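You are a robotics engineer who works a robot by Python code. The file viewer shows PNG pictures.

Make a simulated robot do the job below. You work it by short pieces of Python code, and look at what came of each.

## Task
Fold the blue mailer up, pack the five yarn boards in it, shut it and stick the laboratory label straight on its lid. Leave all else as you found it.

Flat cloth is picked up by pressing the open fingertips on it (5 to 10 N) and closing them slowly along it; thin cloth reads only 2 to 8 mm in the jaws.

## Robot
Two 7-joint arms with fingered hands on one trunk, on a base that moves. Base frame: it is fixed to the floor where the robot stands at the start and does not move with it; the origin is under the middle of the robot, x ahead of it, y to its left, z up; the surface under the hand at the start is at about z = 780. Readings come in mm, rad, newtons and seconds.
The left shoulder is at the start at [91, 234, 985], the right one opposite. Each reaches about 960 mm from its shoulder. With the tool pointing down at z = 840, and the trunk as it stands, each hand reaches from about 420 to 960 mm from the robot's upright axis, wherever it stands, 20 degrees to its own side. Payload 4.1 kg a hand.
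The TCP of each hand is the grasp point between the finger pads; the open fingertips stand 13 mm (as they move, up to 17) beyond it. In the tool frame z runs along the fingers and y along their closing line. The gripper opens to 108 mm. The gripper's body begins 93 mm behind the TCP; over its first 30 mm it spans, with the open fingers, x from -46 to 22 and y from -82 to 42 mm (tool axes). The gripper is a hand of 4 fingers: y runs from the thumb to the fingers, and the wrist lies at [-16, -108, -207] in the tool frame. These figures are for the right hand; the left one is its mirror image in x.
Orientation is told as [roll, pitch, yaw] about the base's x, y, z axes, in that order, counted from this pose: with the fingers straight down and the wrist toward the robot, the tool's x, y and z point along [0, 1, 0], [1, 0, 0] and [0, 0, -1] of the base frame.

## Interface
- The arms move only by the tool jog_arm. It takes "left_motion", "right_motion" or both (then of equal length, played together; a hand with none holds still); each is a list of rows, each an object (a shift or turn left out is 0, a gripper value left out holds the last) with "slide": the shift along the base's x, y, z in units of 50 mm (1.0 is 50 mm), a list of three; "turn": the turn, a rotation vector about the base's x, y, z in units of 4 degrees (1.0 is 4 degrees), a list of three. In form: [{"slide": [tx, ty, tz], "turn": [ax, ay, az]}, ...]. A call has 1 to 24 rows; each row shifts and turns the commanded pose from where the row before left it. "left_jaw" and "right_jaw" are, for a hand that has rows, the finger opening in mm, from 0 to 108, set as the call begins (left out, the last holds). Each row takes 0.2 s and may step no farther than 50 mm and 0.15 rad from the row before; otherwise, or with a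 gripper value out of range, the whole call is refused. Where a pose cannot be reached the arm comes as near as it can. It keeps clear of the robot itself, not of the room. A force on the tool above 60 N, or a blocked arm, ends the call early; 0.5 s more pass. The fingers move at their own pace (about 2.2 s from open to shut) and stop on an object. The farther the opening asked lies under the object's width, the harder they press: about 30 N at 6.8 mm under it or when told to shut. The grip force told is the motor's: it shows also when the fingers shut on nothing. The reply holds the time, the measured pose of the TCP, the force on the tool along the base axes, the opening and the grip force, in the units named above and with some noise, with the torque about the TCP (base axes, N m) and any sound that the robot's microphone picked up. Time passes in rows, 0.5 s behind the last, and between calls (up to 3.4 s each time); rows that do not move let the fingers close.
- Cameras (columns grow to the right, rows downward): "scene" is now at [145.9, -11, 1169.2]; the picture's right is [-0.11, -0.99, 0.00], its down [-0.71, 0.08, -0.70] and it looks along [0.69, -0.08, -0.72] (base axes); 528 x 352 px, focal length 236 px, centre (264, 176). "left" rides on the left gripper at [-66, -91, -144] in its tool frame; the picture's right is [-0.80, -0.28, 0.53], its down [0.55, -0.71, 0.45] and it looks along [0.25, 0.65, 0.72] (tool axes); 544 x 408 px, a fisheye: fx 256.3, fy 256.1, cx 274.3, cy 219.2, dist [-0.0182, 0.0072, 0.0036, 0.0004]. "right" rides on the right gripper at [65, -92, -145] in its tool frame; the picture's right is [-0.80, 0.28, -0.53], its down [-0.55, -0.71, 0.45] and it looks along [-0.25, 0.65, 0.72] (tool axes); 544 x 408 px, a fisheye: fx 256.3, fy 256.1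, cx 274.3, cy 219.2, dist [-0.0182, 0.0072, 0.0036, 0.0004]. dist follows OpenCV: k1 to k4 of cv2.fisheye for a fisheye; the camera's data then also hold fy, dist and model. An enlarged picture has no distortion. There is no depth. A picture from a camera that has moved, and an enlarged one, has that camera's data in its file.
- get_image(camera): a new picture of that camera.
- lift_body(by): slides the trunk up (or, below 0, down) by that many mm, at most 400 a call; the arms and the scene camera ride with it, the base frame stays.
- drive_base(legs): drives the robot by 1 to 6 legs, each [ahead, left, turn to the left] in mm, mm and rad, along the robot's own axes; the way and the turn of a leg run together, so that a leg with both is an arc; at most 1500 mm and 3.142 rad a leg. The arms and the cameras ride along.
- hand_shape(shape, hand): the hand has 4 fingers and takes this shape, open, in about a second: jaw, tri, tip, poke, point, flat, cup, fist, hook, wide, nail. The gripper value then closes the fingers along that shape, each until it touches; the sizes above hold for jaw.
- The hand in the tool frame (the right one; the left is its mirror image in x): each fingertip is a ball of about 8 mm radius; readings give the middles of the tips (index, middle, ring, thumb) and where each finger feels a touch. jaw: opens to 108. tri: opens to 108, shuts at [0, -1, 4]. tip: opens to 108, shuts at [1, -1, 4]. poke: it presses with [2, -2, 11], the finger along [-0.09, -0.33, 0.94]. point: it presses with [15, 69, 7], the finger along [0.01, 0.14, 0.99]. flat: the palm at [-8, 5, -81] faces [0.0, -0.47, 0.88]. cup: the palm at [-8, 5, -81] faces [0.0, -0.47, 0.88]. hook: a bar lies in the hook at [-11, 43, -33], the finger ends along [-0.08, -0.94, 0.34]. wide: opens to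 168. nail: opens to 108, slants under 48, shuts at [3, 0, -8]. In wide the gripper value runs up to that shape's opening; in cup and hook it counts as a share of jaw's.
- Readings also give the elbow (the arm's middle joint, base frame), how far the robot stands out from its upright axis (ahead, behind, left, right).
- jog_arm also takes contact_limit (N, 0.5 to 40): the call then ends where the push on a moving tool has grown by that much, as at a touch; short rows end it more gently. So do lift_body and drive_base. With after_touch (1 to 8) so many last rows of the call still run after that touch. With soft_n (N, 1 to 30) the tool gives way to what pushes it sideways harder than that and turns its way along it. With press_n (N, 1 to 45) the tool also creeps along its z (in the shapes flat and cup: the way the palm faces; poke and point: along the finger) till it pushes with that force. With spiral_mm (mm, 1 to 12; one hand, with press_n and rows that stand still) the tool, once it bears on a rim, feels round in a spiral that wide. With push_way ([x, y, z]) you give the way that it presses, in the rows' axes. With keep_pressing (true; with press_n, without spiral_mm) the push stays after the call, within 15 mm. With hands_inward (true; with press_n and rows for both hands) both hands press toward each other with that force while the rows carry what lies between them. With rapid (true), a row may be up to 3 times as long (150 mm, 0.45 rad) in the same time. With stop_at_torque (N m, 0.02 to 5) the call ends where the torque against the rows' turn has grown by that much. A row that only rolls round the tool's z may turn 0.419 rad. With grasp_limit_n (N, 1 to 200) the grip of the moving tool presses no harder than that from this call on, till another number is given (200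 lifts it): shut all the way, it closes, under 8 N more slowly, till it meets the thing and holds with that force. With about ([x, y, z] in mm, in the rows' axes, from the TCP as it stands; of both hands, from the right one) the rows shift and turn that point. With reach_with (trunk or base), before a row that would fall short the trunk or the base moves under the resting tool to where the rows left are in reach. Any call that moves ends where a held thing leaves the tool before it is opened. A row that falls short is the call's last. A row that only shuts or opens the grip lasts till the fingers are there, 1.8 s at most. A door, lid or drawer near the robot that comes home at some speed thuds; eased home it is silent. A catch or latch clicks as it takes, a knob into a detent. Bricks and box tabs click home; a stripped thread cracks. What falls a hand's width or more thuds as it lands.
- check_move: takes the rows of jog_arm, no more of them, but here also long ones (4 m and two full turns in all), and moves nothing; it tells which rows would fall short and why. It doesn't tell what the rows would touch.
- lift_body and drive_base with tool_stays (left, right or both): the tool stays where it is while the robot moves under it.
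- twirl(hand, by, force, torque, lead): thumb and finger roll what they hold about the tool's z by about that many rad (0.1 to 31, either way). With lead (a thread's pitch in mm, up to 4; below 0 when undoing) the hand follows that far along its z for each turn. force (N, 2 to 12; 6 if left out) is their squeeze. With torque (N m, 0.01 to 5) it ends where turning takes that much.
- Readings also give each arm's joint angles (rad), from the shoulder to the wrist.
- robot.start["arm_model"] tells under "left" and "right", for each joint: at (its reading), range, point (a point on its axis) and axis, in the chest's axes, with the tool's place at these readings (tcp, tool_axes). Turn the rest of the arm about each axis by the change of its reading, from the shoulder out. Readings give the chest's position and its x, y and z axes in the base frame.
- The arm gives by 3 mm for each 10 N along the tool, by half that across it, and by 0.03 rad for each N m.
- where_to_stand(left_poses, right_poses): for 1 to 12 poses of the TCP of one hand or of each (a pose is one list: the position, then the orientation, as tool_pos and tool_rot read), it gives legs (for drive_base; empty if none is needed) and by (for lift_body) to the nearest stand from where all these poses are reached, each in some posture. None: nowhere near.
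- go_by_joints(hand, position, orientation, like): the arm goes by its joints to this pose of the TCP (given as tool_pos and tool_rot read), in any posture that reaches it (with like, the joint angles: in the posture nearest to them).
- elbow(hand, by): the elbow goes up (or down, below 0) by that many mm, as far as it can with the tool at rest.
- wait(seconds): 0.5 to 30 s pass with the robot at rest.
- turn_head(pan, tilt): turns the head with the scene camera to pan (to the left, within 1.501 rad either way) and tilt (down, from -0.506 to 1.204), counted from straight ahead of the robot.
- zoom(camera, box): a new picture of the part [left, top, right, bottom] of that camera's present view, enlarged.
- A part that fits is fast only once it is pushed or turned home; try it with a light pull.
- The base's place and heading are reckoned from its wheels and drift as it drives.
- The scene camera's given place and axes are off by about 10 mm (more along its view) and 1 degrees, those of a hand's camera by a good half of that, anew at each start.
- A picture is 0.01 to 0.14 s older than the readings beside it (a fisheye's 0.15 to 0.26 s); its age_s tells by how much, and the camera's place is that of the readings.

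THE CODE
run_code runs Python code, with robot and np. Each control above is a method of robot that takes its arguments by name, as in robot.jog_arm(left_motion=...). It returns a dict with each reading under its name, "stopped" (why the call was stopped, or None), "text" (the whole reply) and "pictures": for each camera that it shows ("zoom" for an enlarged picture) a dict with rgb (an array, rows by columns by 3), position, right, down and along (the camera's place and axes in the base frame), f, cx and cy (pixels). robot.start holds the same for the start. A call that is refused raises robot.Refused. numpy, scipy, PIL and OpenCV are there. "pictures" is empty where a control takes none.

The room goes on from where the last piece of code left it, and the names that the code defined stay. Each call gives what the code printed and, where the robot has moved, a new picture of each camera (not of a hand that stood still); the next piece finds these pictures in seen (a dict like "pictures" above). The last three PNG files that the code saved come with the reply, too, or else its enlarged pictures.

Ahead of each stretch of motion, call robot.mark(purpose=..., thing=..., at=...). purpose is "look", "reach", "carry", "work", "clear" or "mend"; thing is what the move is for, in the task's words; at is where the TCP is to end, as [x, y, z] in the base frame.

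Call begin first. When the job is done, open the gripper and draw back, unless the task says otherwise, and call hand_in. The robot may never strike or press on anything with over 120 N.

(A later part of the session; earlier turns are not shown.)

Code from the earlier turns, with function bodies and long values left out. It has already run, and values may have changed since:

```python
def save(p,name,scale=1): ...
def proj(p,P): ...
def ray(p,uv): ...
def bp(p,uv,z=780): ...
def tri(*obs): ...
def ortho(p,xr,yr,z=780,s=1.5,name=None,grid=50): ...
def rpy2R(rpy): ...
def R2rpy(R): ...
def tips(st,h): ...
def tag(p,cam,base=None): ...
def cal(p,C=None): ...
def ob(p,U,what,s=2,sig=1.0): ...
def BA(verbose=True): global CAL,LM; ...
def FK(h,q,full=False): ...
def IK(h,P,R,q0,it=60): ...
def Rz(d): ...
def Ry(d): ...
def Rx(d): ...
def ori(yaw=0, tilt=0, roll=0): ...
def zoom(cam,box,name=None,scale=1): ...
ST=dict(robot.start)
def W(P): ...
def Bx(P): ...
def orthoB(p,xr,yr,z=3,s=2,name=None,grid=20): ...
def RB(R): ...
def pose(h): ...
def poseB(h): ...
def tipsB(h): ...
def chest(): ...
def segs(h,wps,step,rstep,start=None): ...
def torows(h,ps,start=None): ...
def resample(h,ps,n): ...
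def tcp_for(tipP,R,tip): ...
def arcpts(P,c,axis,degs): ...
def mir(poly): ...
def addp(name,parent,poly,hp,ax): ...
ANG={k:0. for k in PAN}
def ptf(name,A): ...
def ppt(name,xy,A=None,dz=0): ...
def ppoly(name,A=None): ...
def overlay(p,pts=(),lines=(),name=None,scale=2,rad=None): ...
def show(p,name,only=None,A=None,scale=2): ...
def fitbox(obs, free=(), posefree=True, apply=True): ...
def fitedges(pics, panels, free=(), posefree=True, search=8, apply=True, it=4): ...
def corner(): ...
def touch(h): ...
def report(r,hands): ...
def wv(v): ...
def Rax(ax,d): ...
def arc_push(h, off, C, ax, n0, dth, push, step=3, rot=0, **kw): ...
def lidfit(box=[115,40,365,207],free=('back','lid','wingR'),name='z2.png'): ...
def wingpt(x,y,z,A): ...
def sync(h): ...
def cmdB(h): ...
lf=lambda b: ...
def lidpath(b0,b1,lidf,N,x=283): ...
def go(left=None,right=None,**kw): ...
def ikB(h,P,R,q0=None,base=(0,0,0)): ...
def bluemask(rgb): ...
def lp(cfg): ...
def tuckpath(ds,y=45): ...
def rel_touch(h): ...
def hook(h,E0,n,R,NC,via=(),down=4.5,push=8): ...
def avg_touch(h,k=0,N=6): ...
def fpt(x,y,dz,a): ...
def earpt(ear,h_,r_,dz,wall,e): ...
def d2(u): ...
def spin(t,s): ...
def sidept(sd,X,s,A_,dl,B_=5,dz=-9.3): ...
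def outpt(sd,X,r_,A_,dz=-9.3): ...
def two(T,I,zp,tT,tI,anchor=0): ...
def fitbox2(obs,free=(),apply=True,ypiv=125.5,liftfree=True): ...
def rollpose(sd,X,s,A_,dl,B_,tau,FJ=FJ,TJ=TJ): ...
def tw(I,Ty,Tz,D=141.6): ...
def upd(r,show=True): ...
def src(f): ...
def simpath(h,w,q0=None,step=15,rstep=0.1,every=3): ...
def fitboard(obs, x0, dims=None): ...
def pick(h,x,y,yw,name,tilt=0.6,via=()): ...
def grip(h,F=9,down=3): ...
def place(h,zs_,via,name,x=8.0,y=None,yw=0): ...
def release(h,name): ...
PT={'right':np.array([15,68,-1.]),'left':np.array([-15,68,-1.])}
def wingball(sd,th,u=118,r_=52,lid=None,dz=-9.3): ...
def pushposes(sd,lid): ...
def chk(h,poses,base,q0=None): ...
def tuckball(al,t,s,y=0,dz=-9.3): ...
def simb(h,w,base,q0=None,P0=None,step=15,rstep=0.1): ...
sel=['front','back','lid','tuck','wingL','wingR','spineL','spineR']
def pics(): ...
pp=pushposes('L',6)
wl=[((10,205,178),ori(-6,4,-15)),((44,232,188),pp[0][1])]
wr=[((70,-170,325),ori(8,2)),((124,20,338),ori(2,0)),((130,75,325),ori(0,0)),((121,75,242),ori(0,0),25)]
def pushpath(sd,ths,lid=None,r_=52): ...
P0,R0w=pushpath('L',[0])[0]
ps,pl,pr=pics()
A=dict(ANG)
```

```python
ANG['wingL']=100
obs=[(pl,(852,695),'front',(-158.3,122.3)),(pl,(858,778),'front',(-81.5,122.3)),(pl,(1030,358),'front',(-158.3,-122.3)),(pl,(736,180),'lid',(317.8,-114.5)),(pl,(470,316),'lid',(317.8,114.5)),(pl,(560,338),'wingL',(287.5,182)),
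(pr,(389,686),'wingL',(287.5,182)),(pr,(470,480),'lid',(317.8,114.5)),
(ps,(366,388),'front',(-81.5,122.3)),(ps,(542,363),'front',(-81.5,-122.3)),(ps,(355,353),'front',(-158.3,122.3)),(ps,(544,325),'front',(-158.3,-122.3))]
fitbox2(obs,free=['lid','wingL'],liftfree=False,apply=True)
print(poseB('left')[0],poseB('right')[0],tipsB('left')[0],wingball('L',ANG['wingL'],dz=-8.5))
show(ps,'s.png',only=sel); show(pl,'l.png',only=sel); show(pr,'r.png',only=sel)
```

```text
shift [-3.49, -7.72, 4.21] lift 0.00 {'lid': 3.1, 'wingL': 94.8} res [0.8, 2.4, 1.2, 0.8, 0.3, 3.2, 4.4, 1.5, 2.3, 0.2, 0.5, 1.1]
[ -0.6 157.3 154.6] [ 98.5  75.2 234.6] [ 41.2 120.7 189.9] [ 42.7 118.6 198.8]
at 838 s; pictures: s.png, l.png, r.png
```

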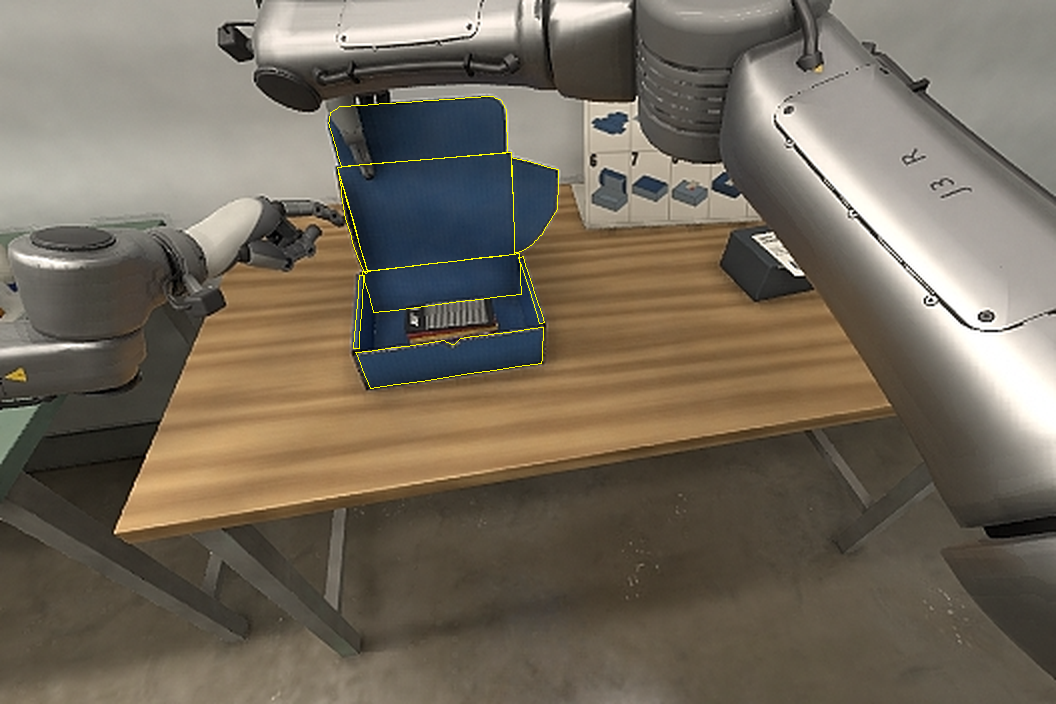

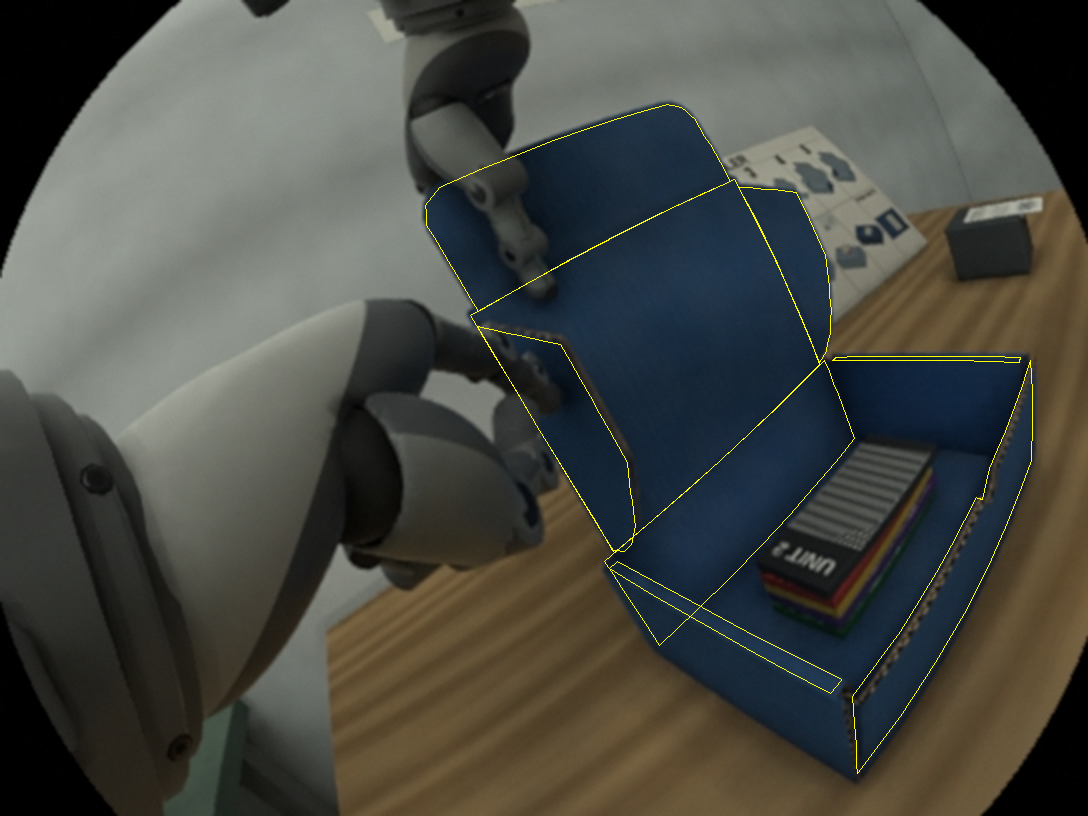

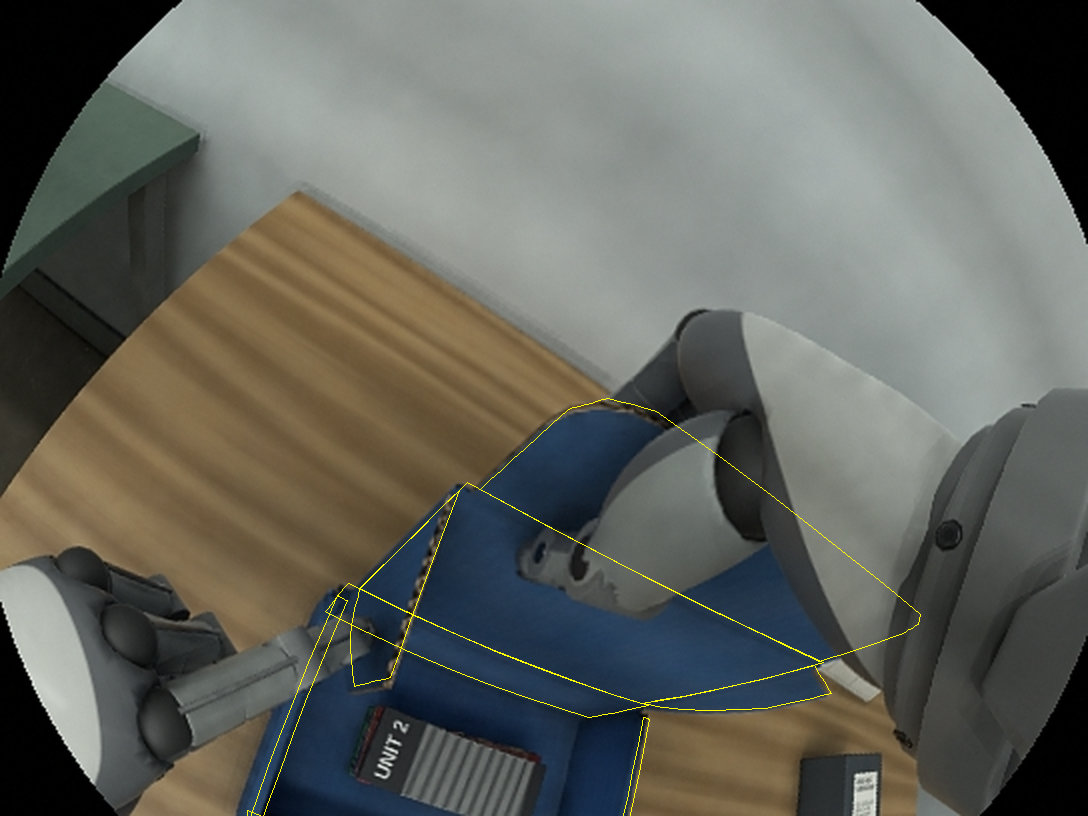

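```python
def pushpath(sd,ths,lid=None,r_=52,u=118):
    h='left' if sd=='L' else 'right'; sg=1 if sd=='L' else -1
    T=np.array([(0,-10,5,-15),(30,-12,10,-15),(60,-15,18,-15),(90,-20,28,-12),(120,-25,38,-6),(145,-25,45,0),(163,-25,48,0),(180,-25,48,0)],float); out=[]
    for th in ths:
        yw,tl,ro=[np.interp(th,T[:,0],T[:,k]) for k in (1,2,3)]
        R=ori(sg*yw,tl,sg*ro); out.append((tcp_for(wingball(sd,th,u=u,lid=lid,r_=r_,dz=-8.5),R,PT[h]),R))
    return out
Pc,Rc=cmdB('right')
r=go(left=pushpath('L',[102,110,118,126,134,142,150,156],u=110,r_=53),right=[(Pc-[0,0,2],Rc,1),(Pc-[0,0,2],Rc)]+[(Pc-[0,0,2],Rc)]*5,step=12)
print(tipsB('left'),touch('right'))
ps,pl,pr=pics()
A=dict(ANG); A['wingL']=156
show(ps,'s.png',only=sel,A=A); show(pl,'l.png',only=sel,A=A); show(pr,'r.png',only=sel,A=A)
```

```text
t=841.5 
  left P [ 26.  103.  136.5] rpy [  0.2 -47.  -25.2] F [-2.24, -0.28, 0.1] w 0.0 g 0.0 lag [2.4 0.1 0.9] touch [[70.7, 69.8, 186.5], None, None, None]
  right P [ 98.8  74.8 234.2] rpy [-0.1  0.  -4. ] F [1.03, -1.65, 3.2] w 0.0 g 24.2 lag [ 0.6  0.8 -2.7] touch [[96.1, 84.6, 230.9], [95.0, 64.3, 229.9], [97.1, 47.7, 234.0], [92.2, 75.7, 231.3]]
[[ 61.4  69.9 185.6]
 [-14.8 134.3 172.5]
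 [-14.2 151.5 175.4]
 [ 23.3  92.  180.8]] [[96.1, 84.6, 230.9], [95.0, 64.3, 229.9], [97.1, 47.7, 234.0], [92.2, 75.7, 231.3]]
at 842 s; pictures: scene, left, s.png, l.png, r.png
```

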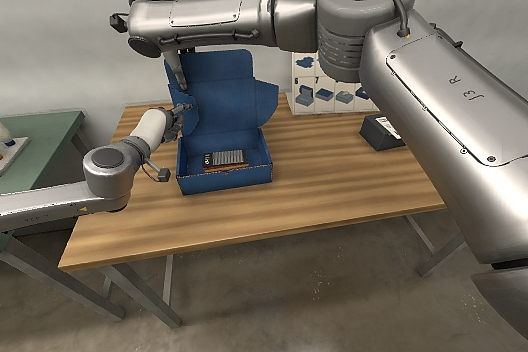

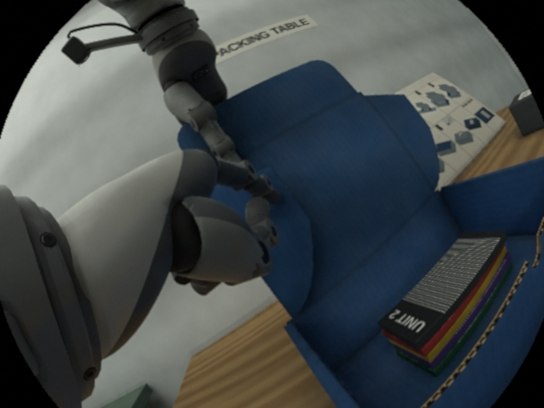

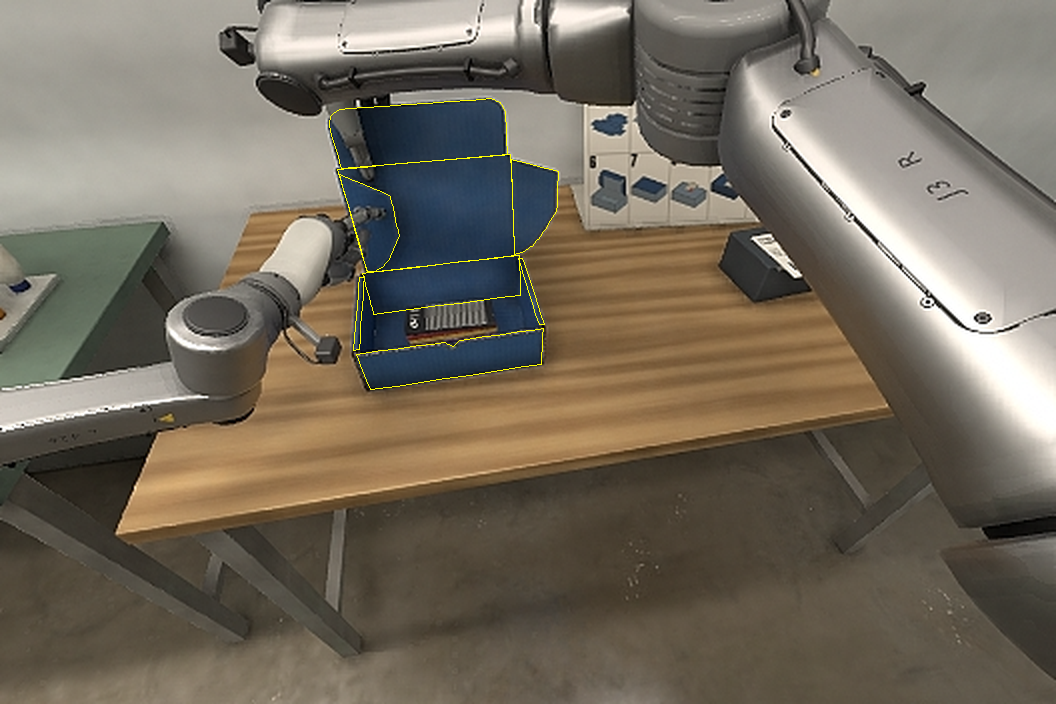

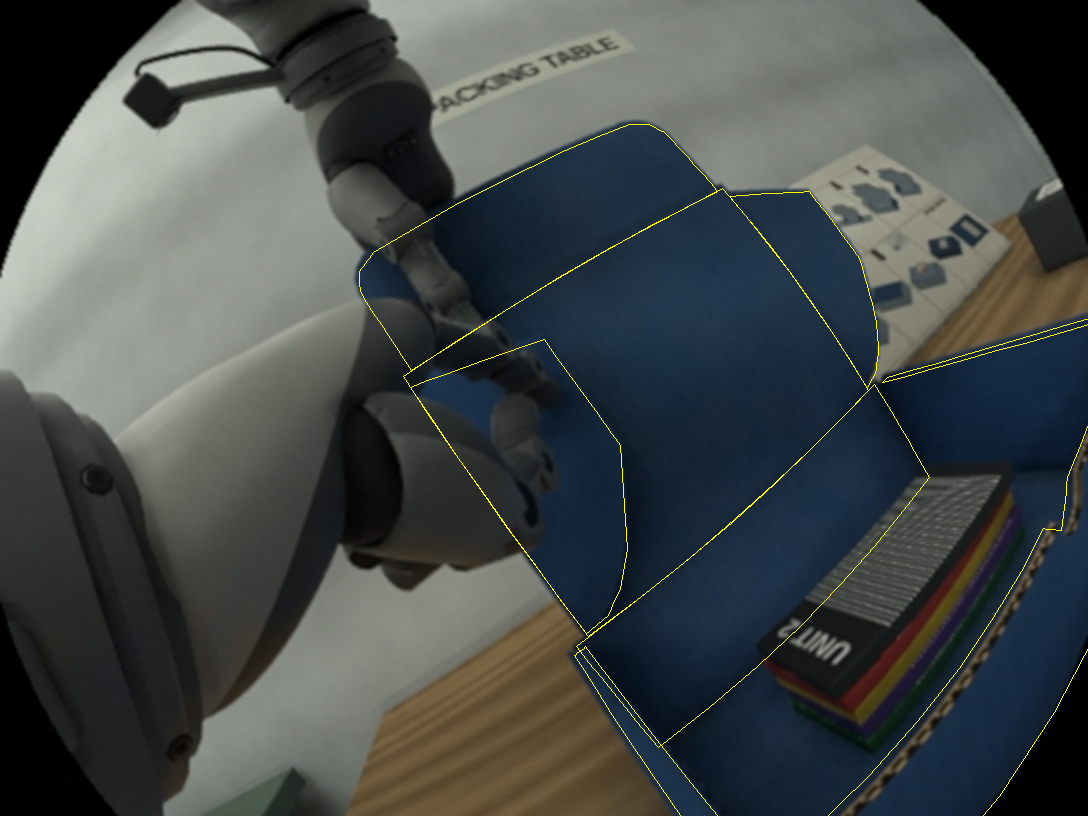

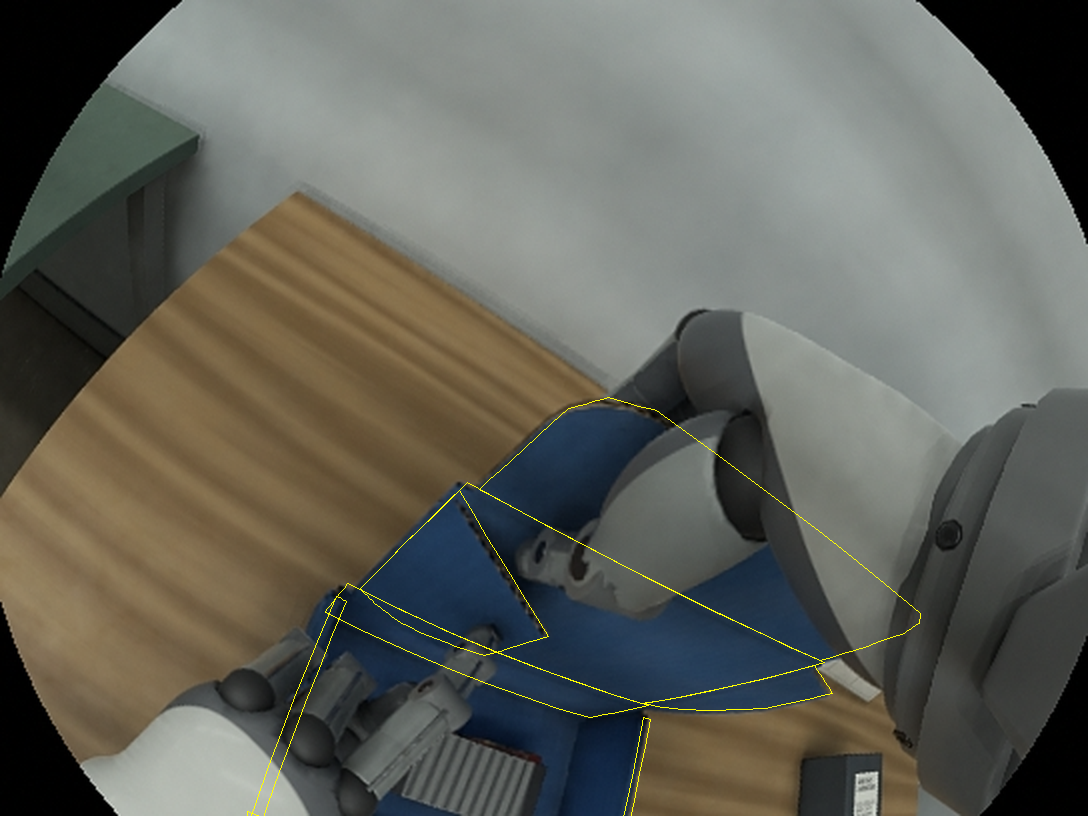

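```python
r=go(left=pushpath('L',[162,168,173],u=110,r_=53),step=6,hold=2)
print(tipsB('left')[0],touch('right'))
ps,pl,pr=pics()
A=dict(ANG); A['wingL']=170
show(pl,'l.png',only=sel,A=A); show(pr,'r.png',only=sel,A=A)
```

```text
t=843.2 
  left P [ 42.4  96.5 137.1] rpy [  0.  -48.8 -25.4] F [-6.8, 2.31, 1.22] w 103.6 g 0.1 lag [ 1.3 -0.5 -1.3] touch [[84.9, 63.4, 188.0], None, None, None]
  right F [ 5.3 -2.7  2.5]
[ 76.3  63.9 187.6] [[98.0, 82.5, 230.7], [98.7, 65.7, 230.0], [97.1, 47.2, 234.5], [94.2, 75.2, 230.3]]
at 843 s; pictures: scene, left, l.png, r.png
```

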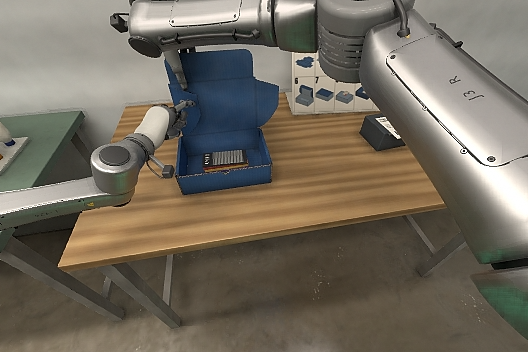

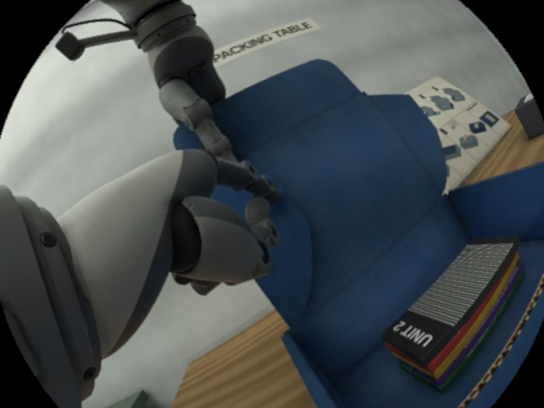

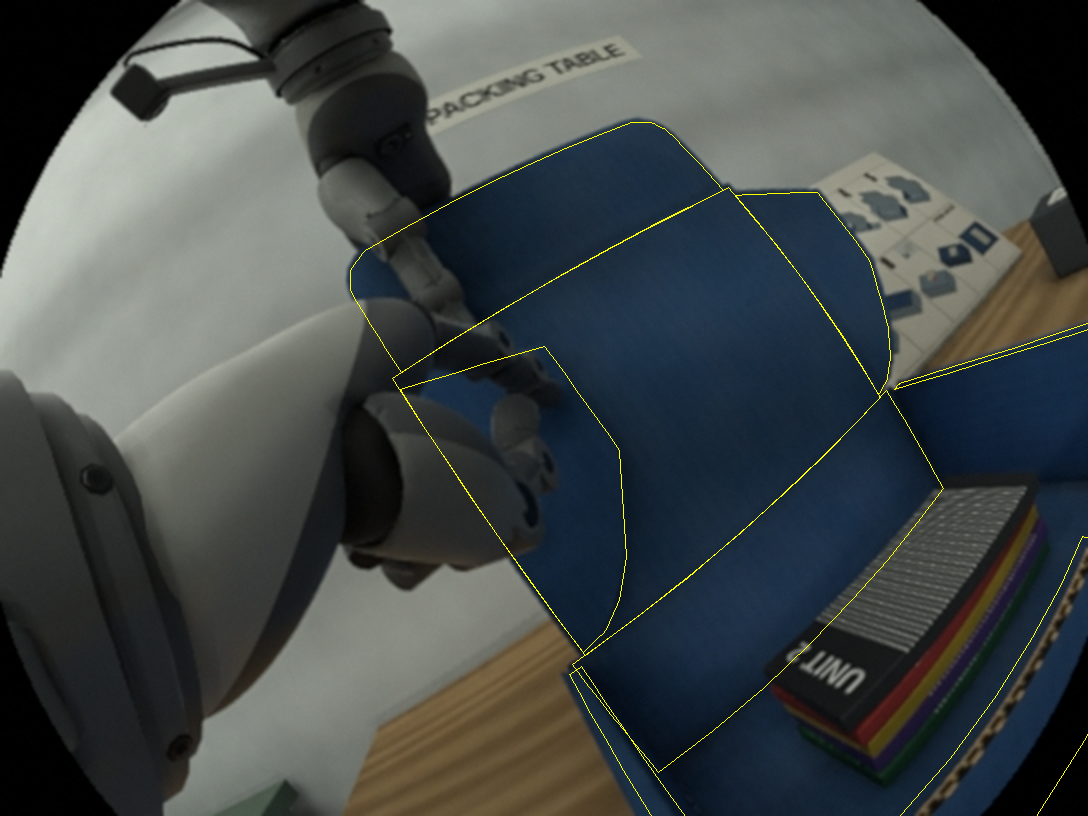

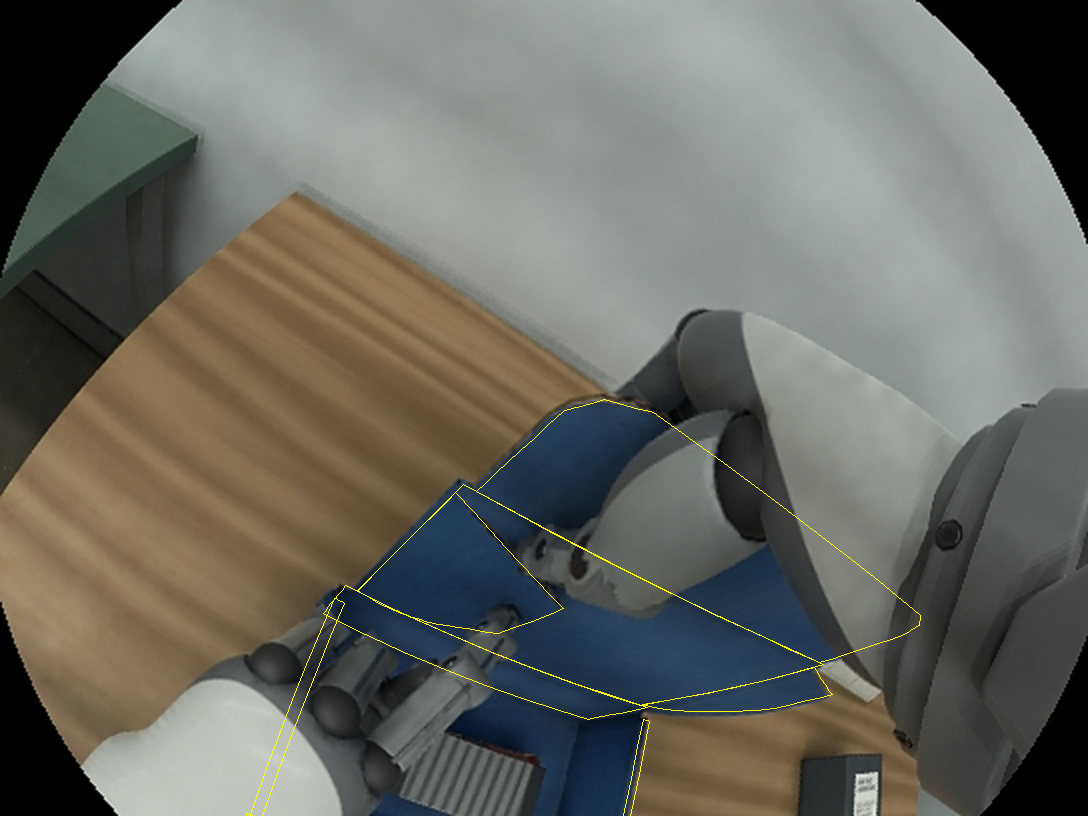

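```python
robot.mark(purpose='clear',thing='left wing of the lid',at=W([-25,185,180]).tolist())
r=go(left=pushpath('L',[155,135,115,98,82],u=110,r_=53)+[((-25,185,180),ori(-15,22,-10))],step=22)
ps,pl,pr=pics()
A=dict(ANG); A['wingL']=92
show(ps,'s.png',only=sel,A=A); show(pl,'l.png',only=sel,A=A); show(pr,'r.png',only=sel,A=A)
```

```text
t=845.5 
  left P [-25.2 183.7 178.7] rpy [-10.2 -22.  -14.8] F [0.62, -0.84, -0.6] w 103.6 g 0.0 lag [0.2 1.3 1.3] touch None
  right F [ 0.  -2.1  4.2]
at 846 s; pictures: scene, left, s.png, l.png, r.png
```

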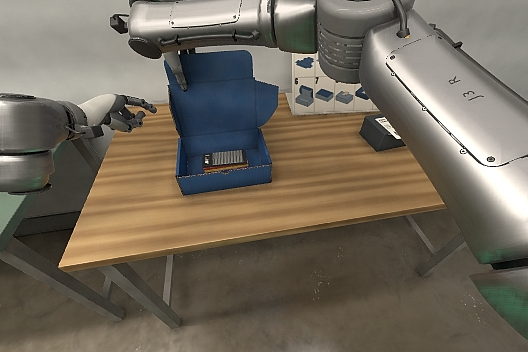

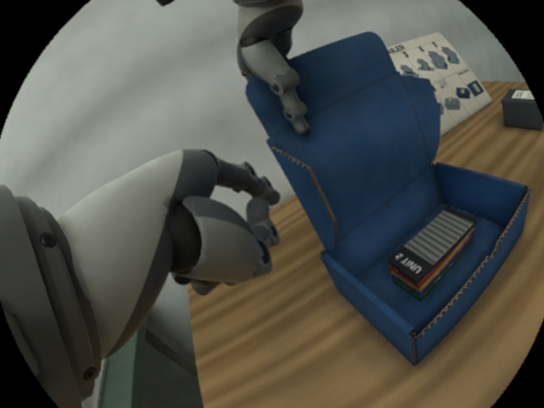

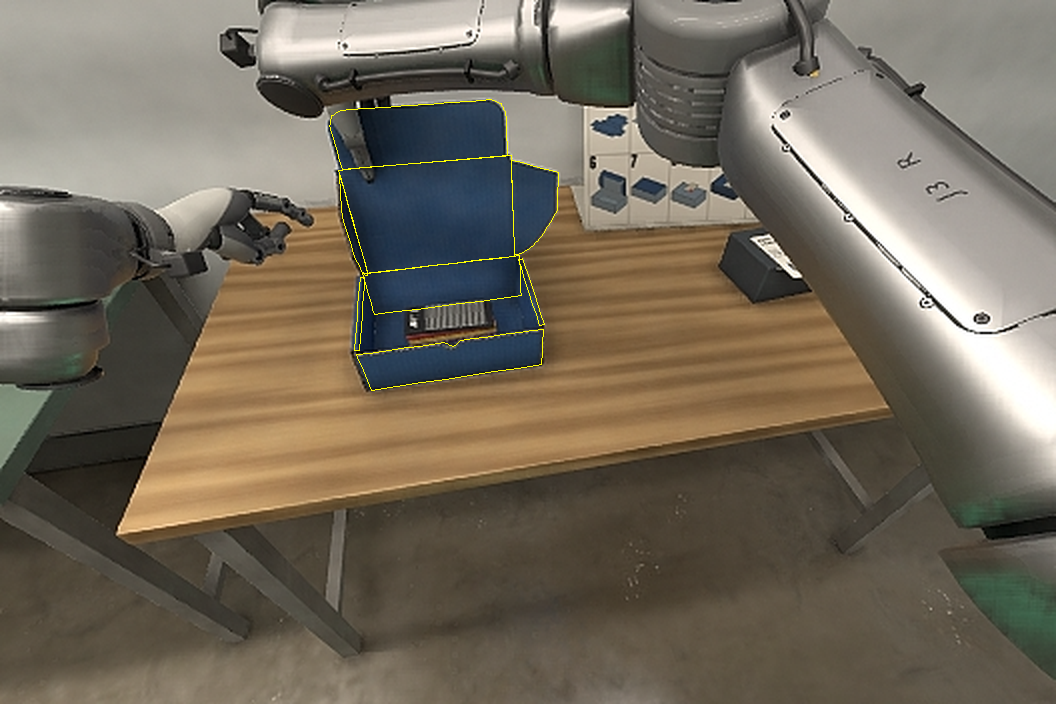

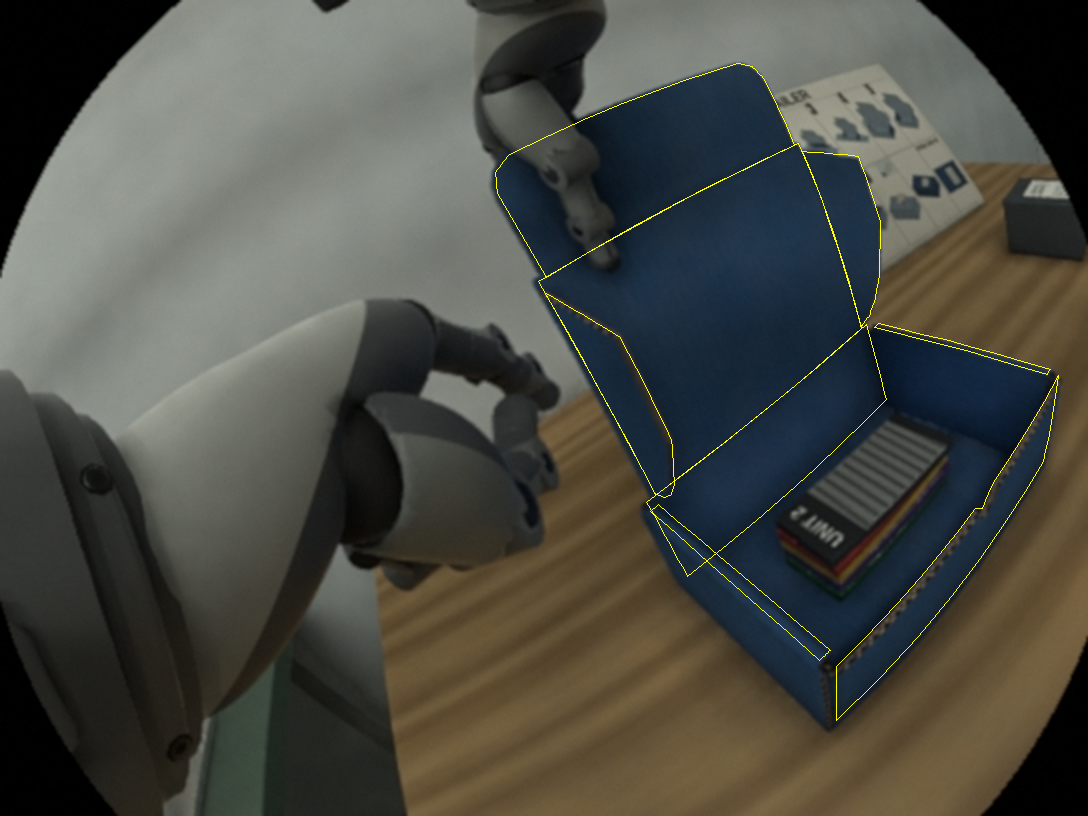

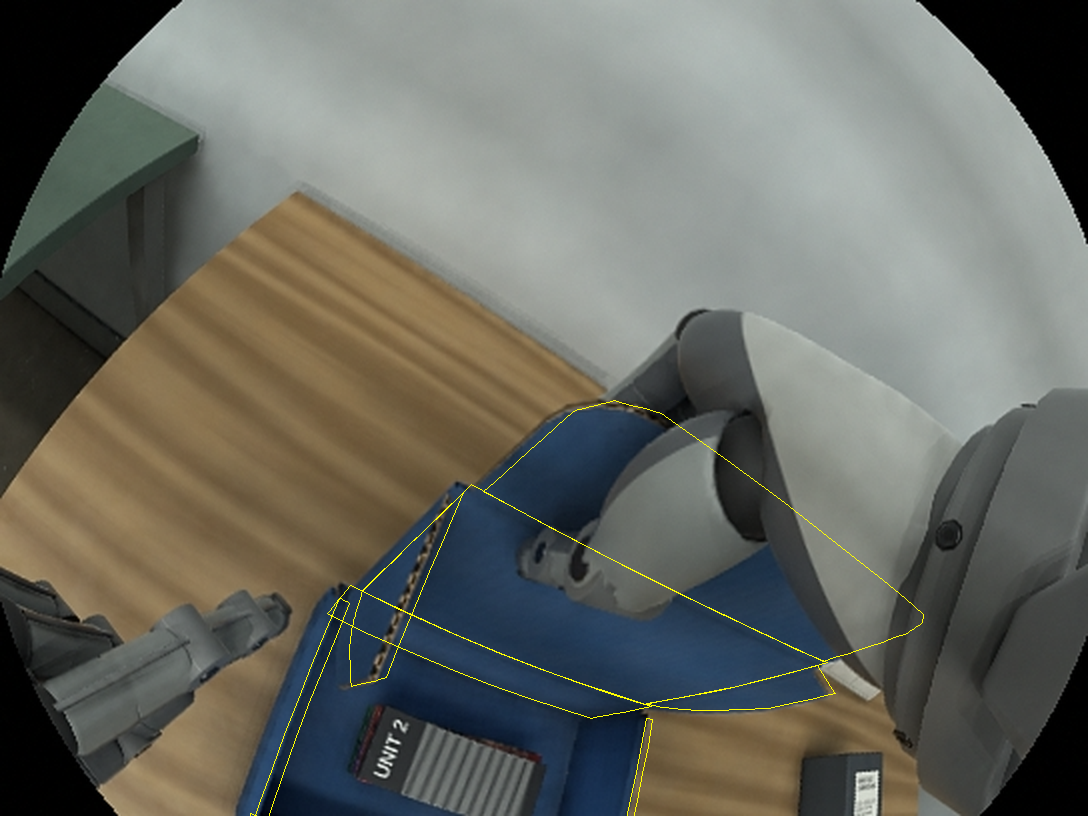

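```python
ANG['wingL']=91.5
robot.mark(purpose='reach',thing='right wing of the lid',at=W([44,-232,188]).tolist())
Pc,Rc=cmdB('right')
r=go(right=[(Pc+[0,0,3],Rc)]*3,right_jaw=60,grasp_limit_n=200,quiet=True)
r=go(right=[((102,75,322),ori(-2,0),30),((80,-40,335),ori(2,2)),((10,-190,290),ori(8,4,8)),((-10,-250,240),ori(10,5,15))],
     left=[((-25,190,190),ori(-15,20,-10)),((-20,215,240),ori(-12,14,-8)),((0,190,310),ori(-8,6,-3)),((20,130,335),ori(-5,2,0))])
upd(robot.hand_shape(shape='point',hand='right'),False)
upd(robot.hand_shape(shape='jaw',hand='left'),False)
print(ST['right_fingertips'])
ps,pl,pr=pics()
show(ps,'s.png',only=sel); show(pl,'l.png',only=sel); show(pr,'r.png',only=sel)
```

```text
t=850.8 
  left P [ 19.7 128.9 333.3] rpy [ 0.2 -2.2 -5.2] F [0.34, 0.23, 0.4] w 103.6 g 0.0 lag [0.3 1.1 1.7] touch None
  right P [  -9.5 -251.6  239.7] rpy [15.1 -5.2  9.9] F [-0.2, -0.61, -0.1] w 59.9 g 0.1 lag [-0.5  1.6  0.3] touch None
[[14.8, 68.2, 0.8], [-9.4, -9.2, -59.6], [-27.4, -9.6, -67.9], [10.7, 35.0, -29.6]]
at 853 s; pictures: scene, right, left, s.png, l.png, r.png
```

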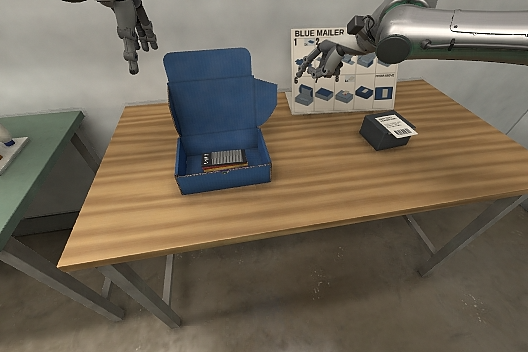

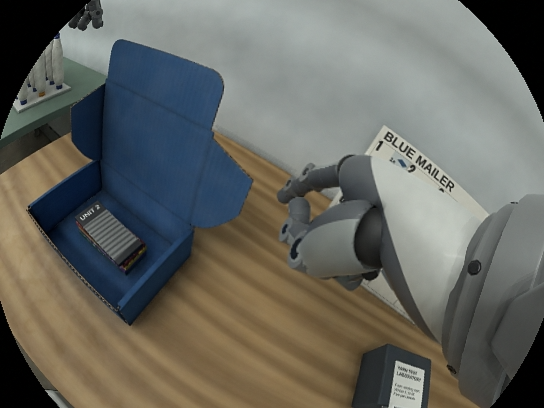

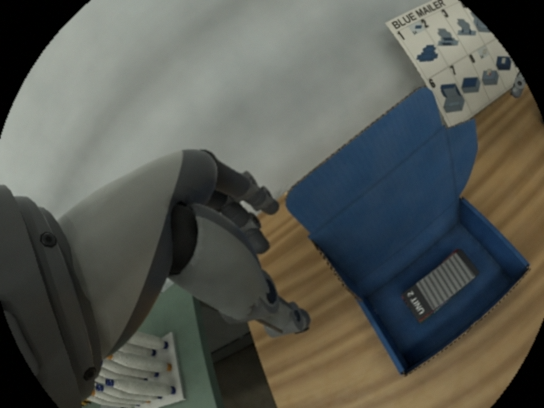

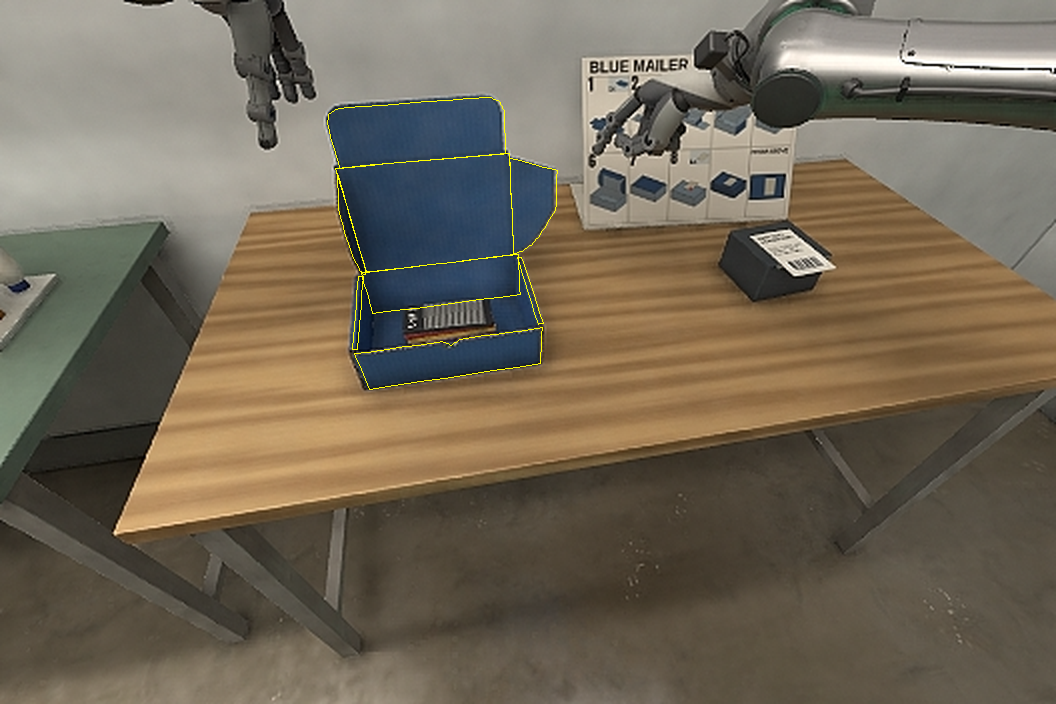

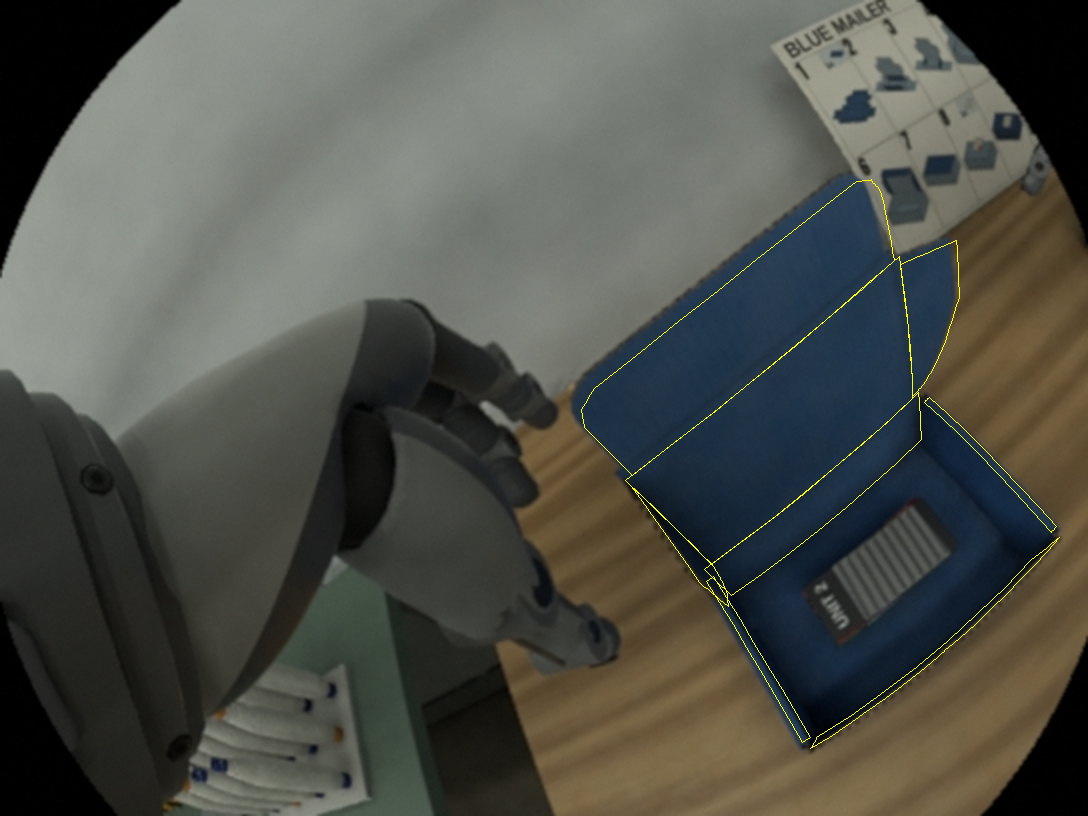

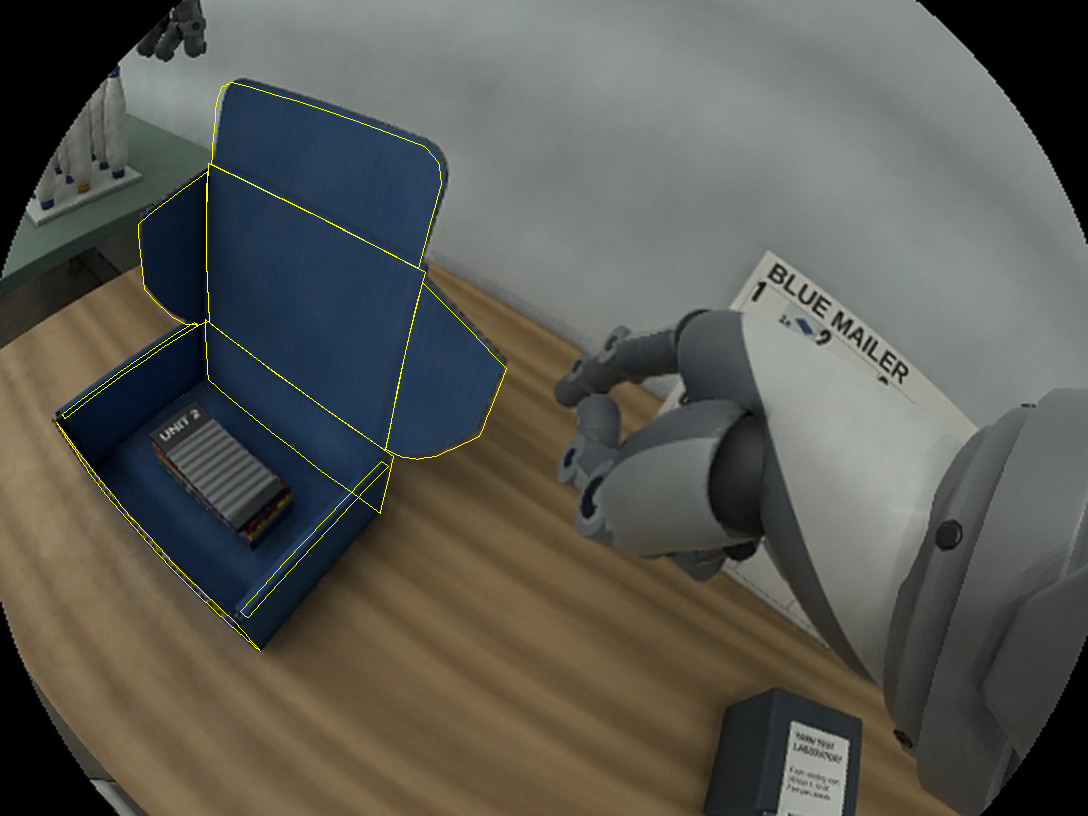

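```python
z=zoom('scene',[290,70,400,118],'z1.png',2)
z=zoom('scene',[352,72,398,112],'z2.png',2)
z=zoom('scene',[356,106,422,152],'z3.png',2)
```

```text
at 853 s; pictures: z1.png, z2.png, z3.png
```

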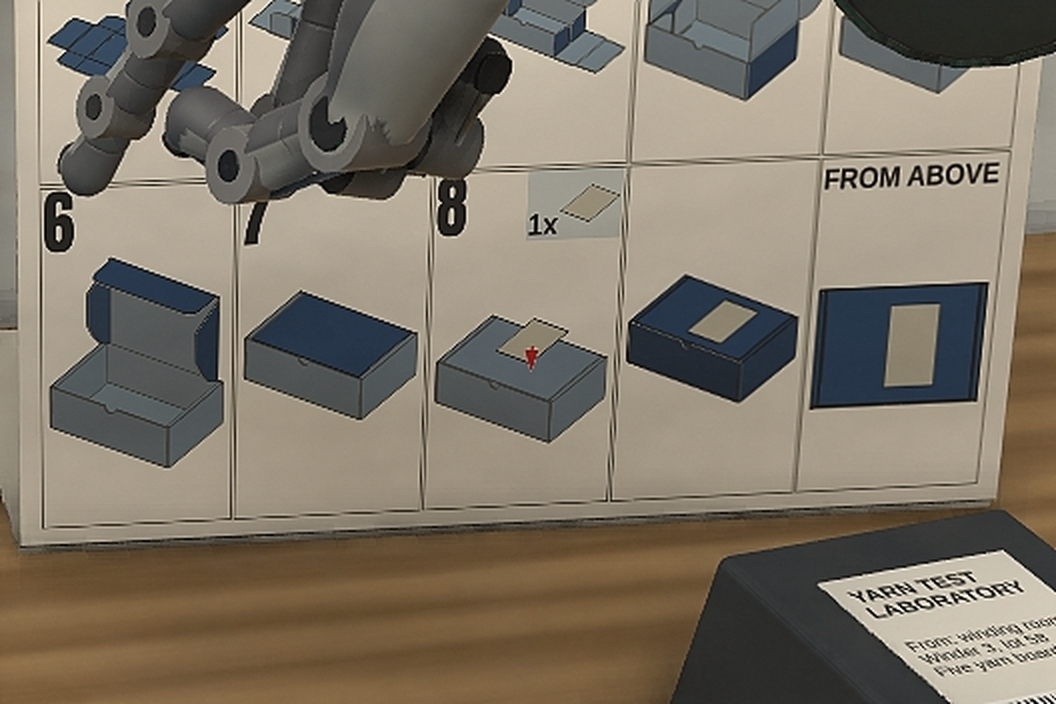

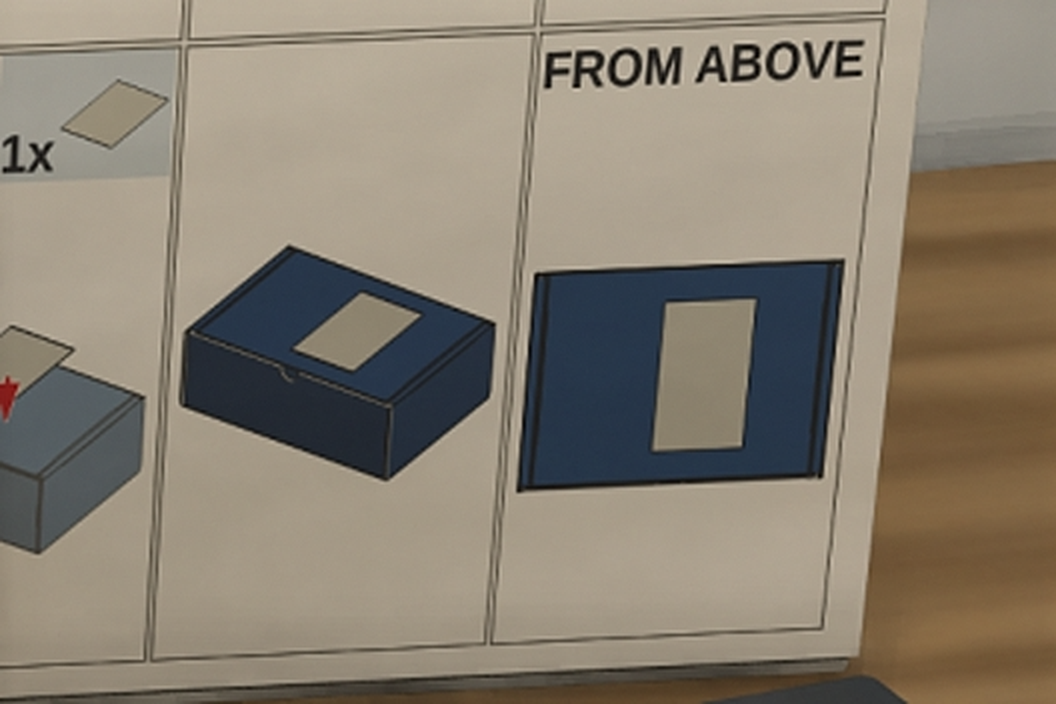

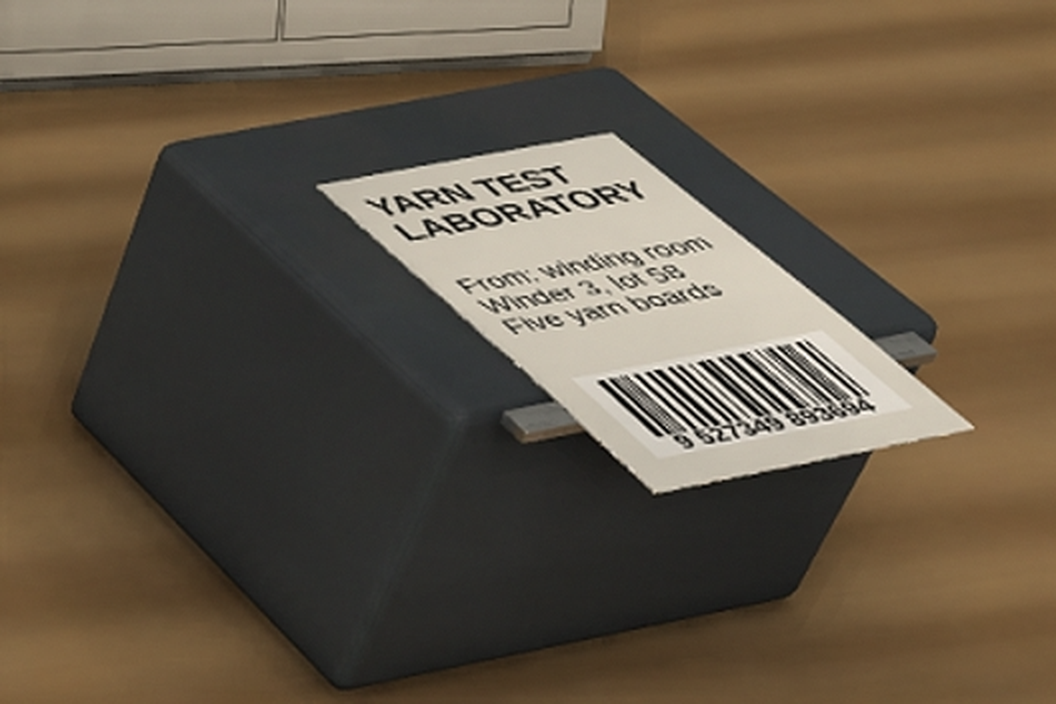

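```python
PT['right']=np.array([14.8,68.4,0.6])
ANG['lid']=4.5
robot.mark(purpose='reach',thing='blue mailer lid and right wing',at=W([95,-75,236]).tolist())
P0,R0w=pushpath('R',[0],u=114)[0]
r=go(left=[((92,20,338),ori(-2,0)),((102,-75,328),ori(0,0)),((99,-75,241),ori(0,0),25)],right=[(P0+[16,-40,4],R0w)],left_jaw=64,quiet=True)
r=go(left=[((95,-75,235),ori(0,0),2)],left_jaw=0,grasp_limit_n=24,hold=8)
print(tipsB('left'),tipsB('right')[0])
ps,pl,pr=pics()
show(ps,'s.png',only=sel); show(pl,'l.png',only=sel); show(pr,'r.png',only=sel)
```

```text
t=859.6 
  left P [ 95.2 -75.7 234.5] rpy [ 0.  0. -0.] F [0.29, -0.11, 0.02] w 0.1 g 24.7 lag [-0.2  0.7  0.5] touch [[92.4, -86.3, 231.0], [91.3, -65.1, 231.0], [92.0, -48.8, 234.1], [88.9, -76.3, 231.9]]
  right F [ 0.1 -0.1 -0.1]
[[ 97.7 -84.3 230.1]
 [ 97.5 -64.5 230.9]
 [ 98.3 -48.3 234.4]
 [ 83.9 -76.4 231.8]] [ 116.4 -208.3  196.2]
at 860 s; pictures: scene, right, left, s.png, l.png, r.png
```

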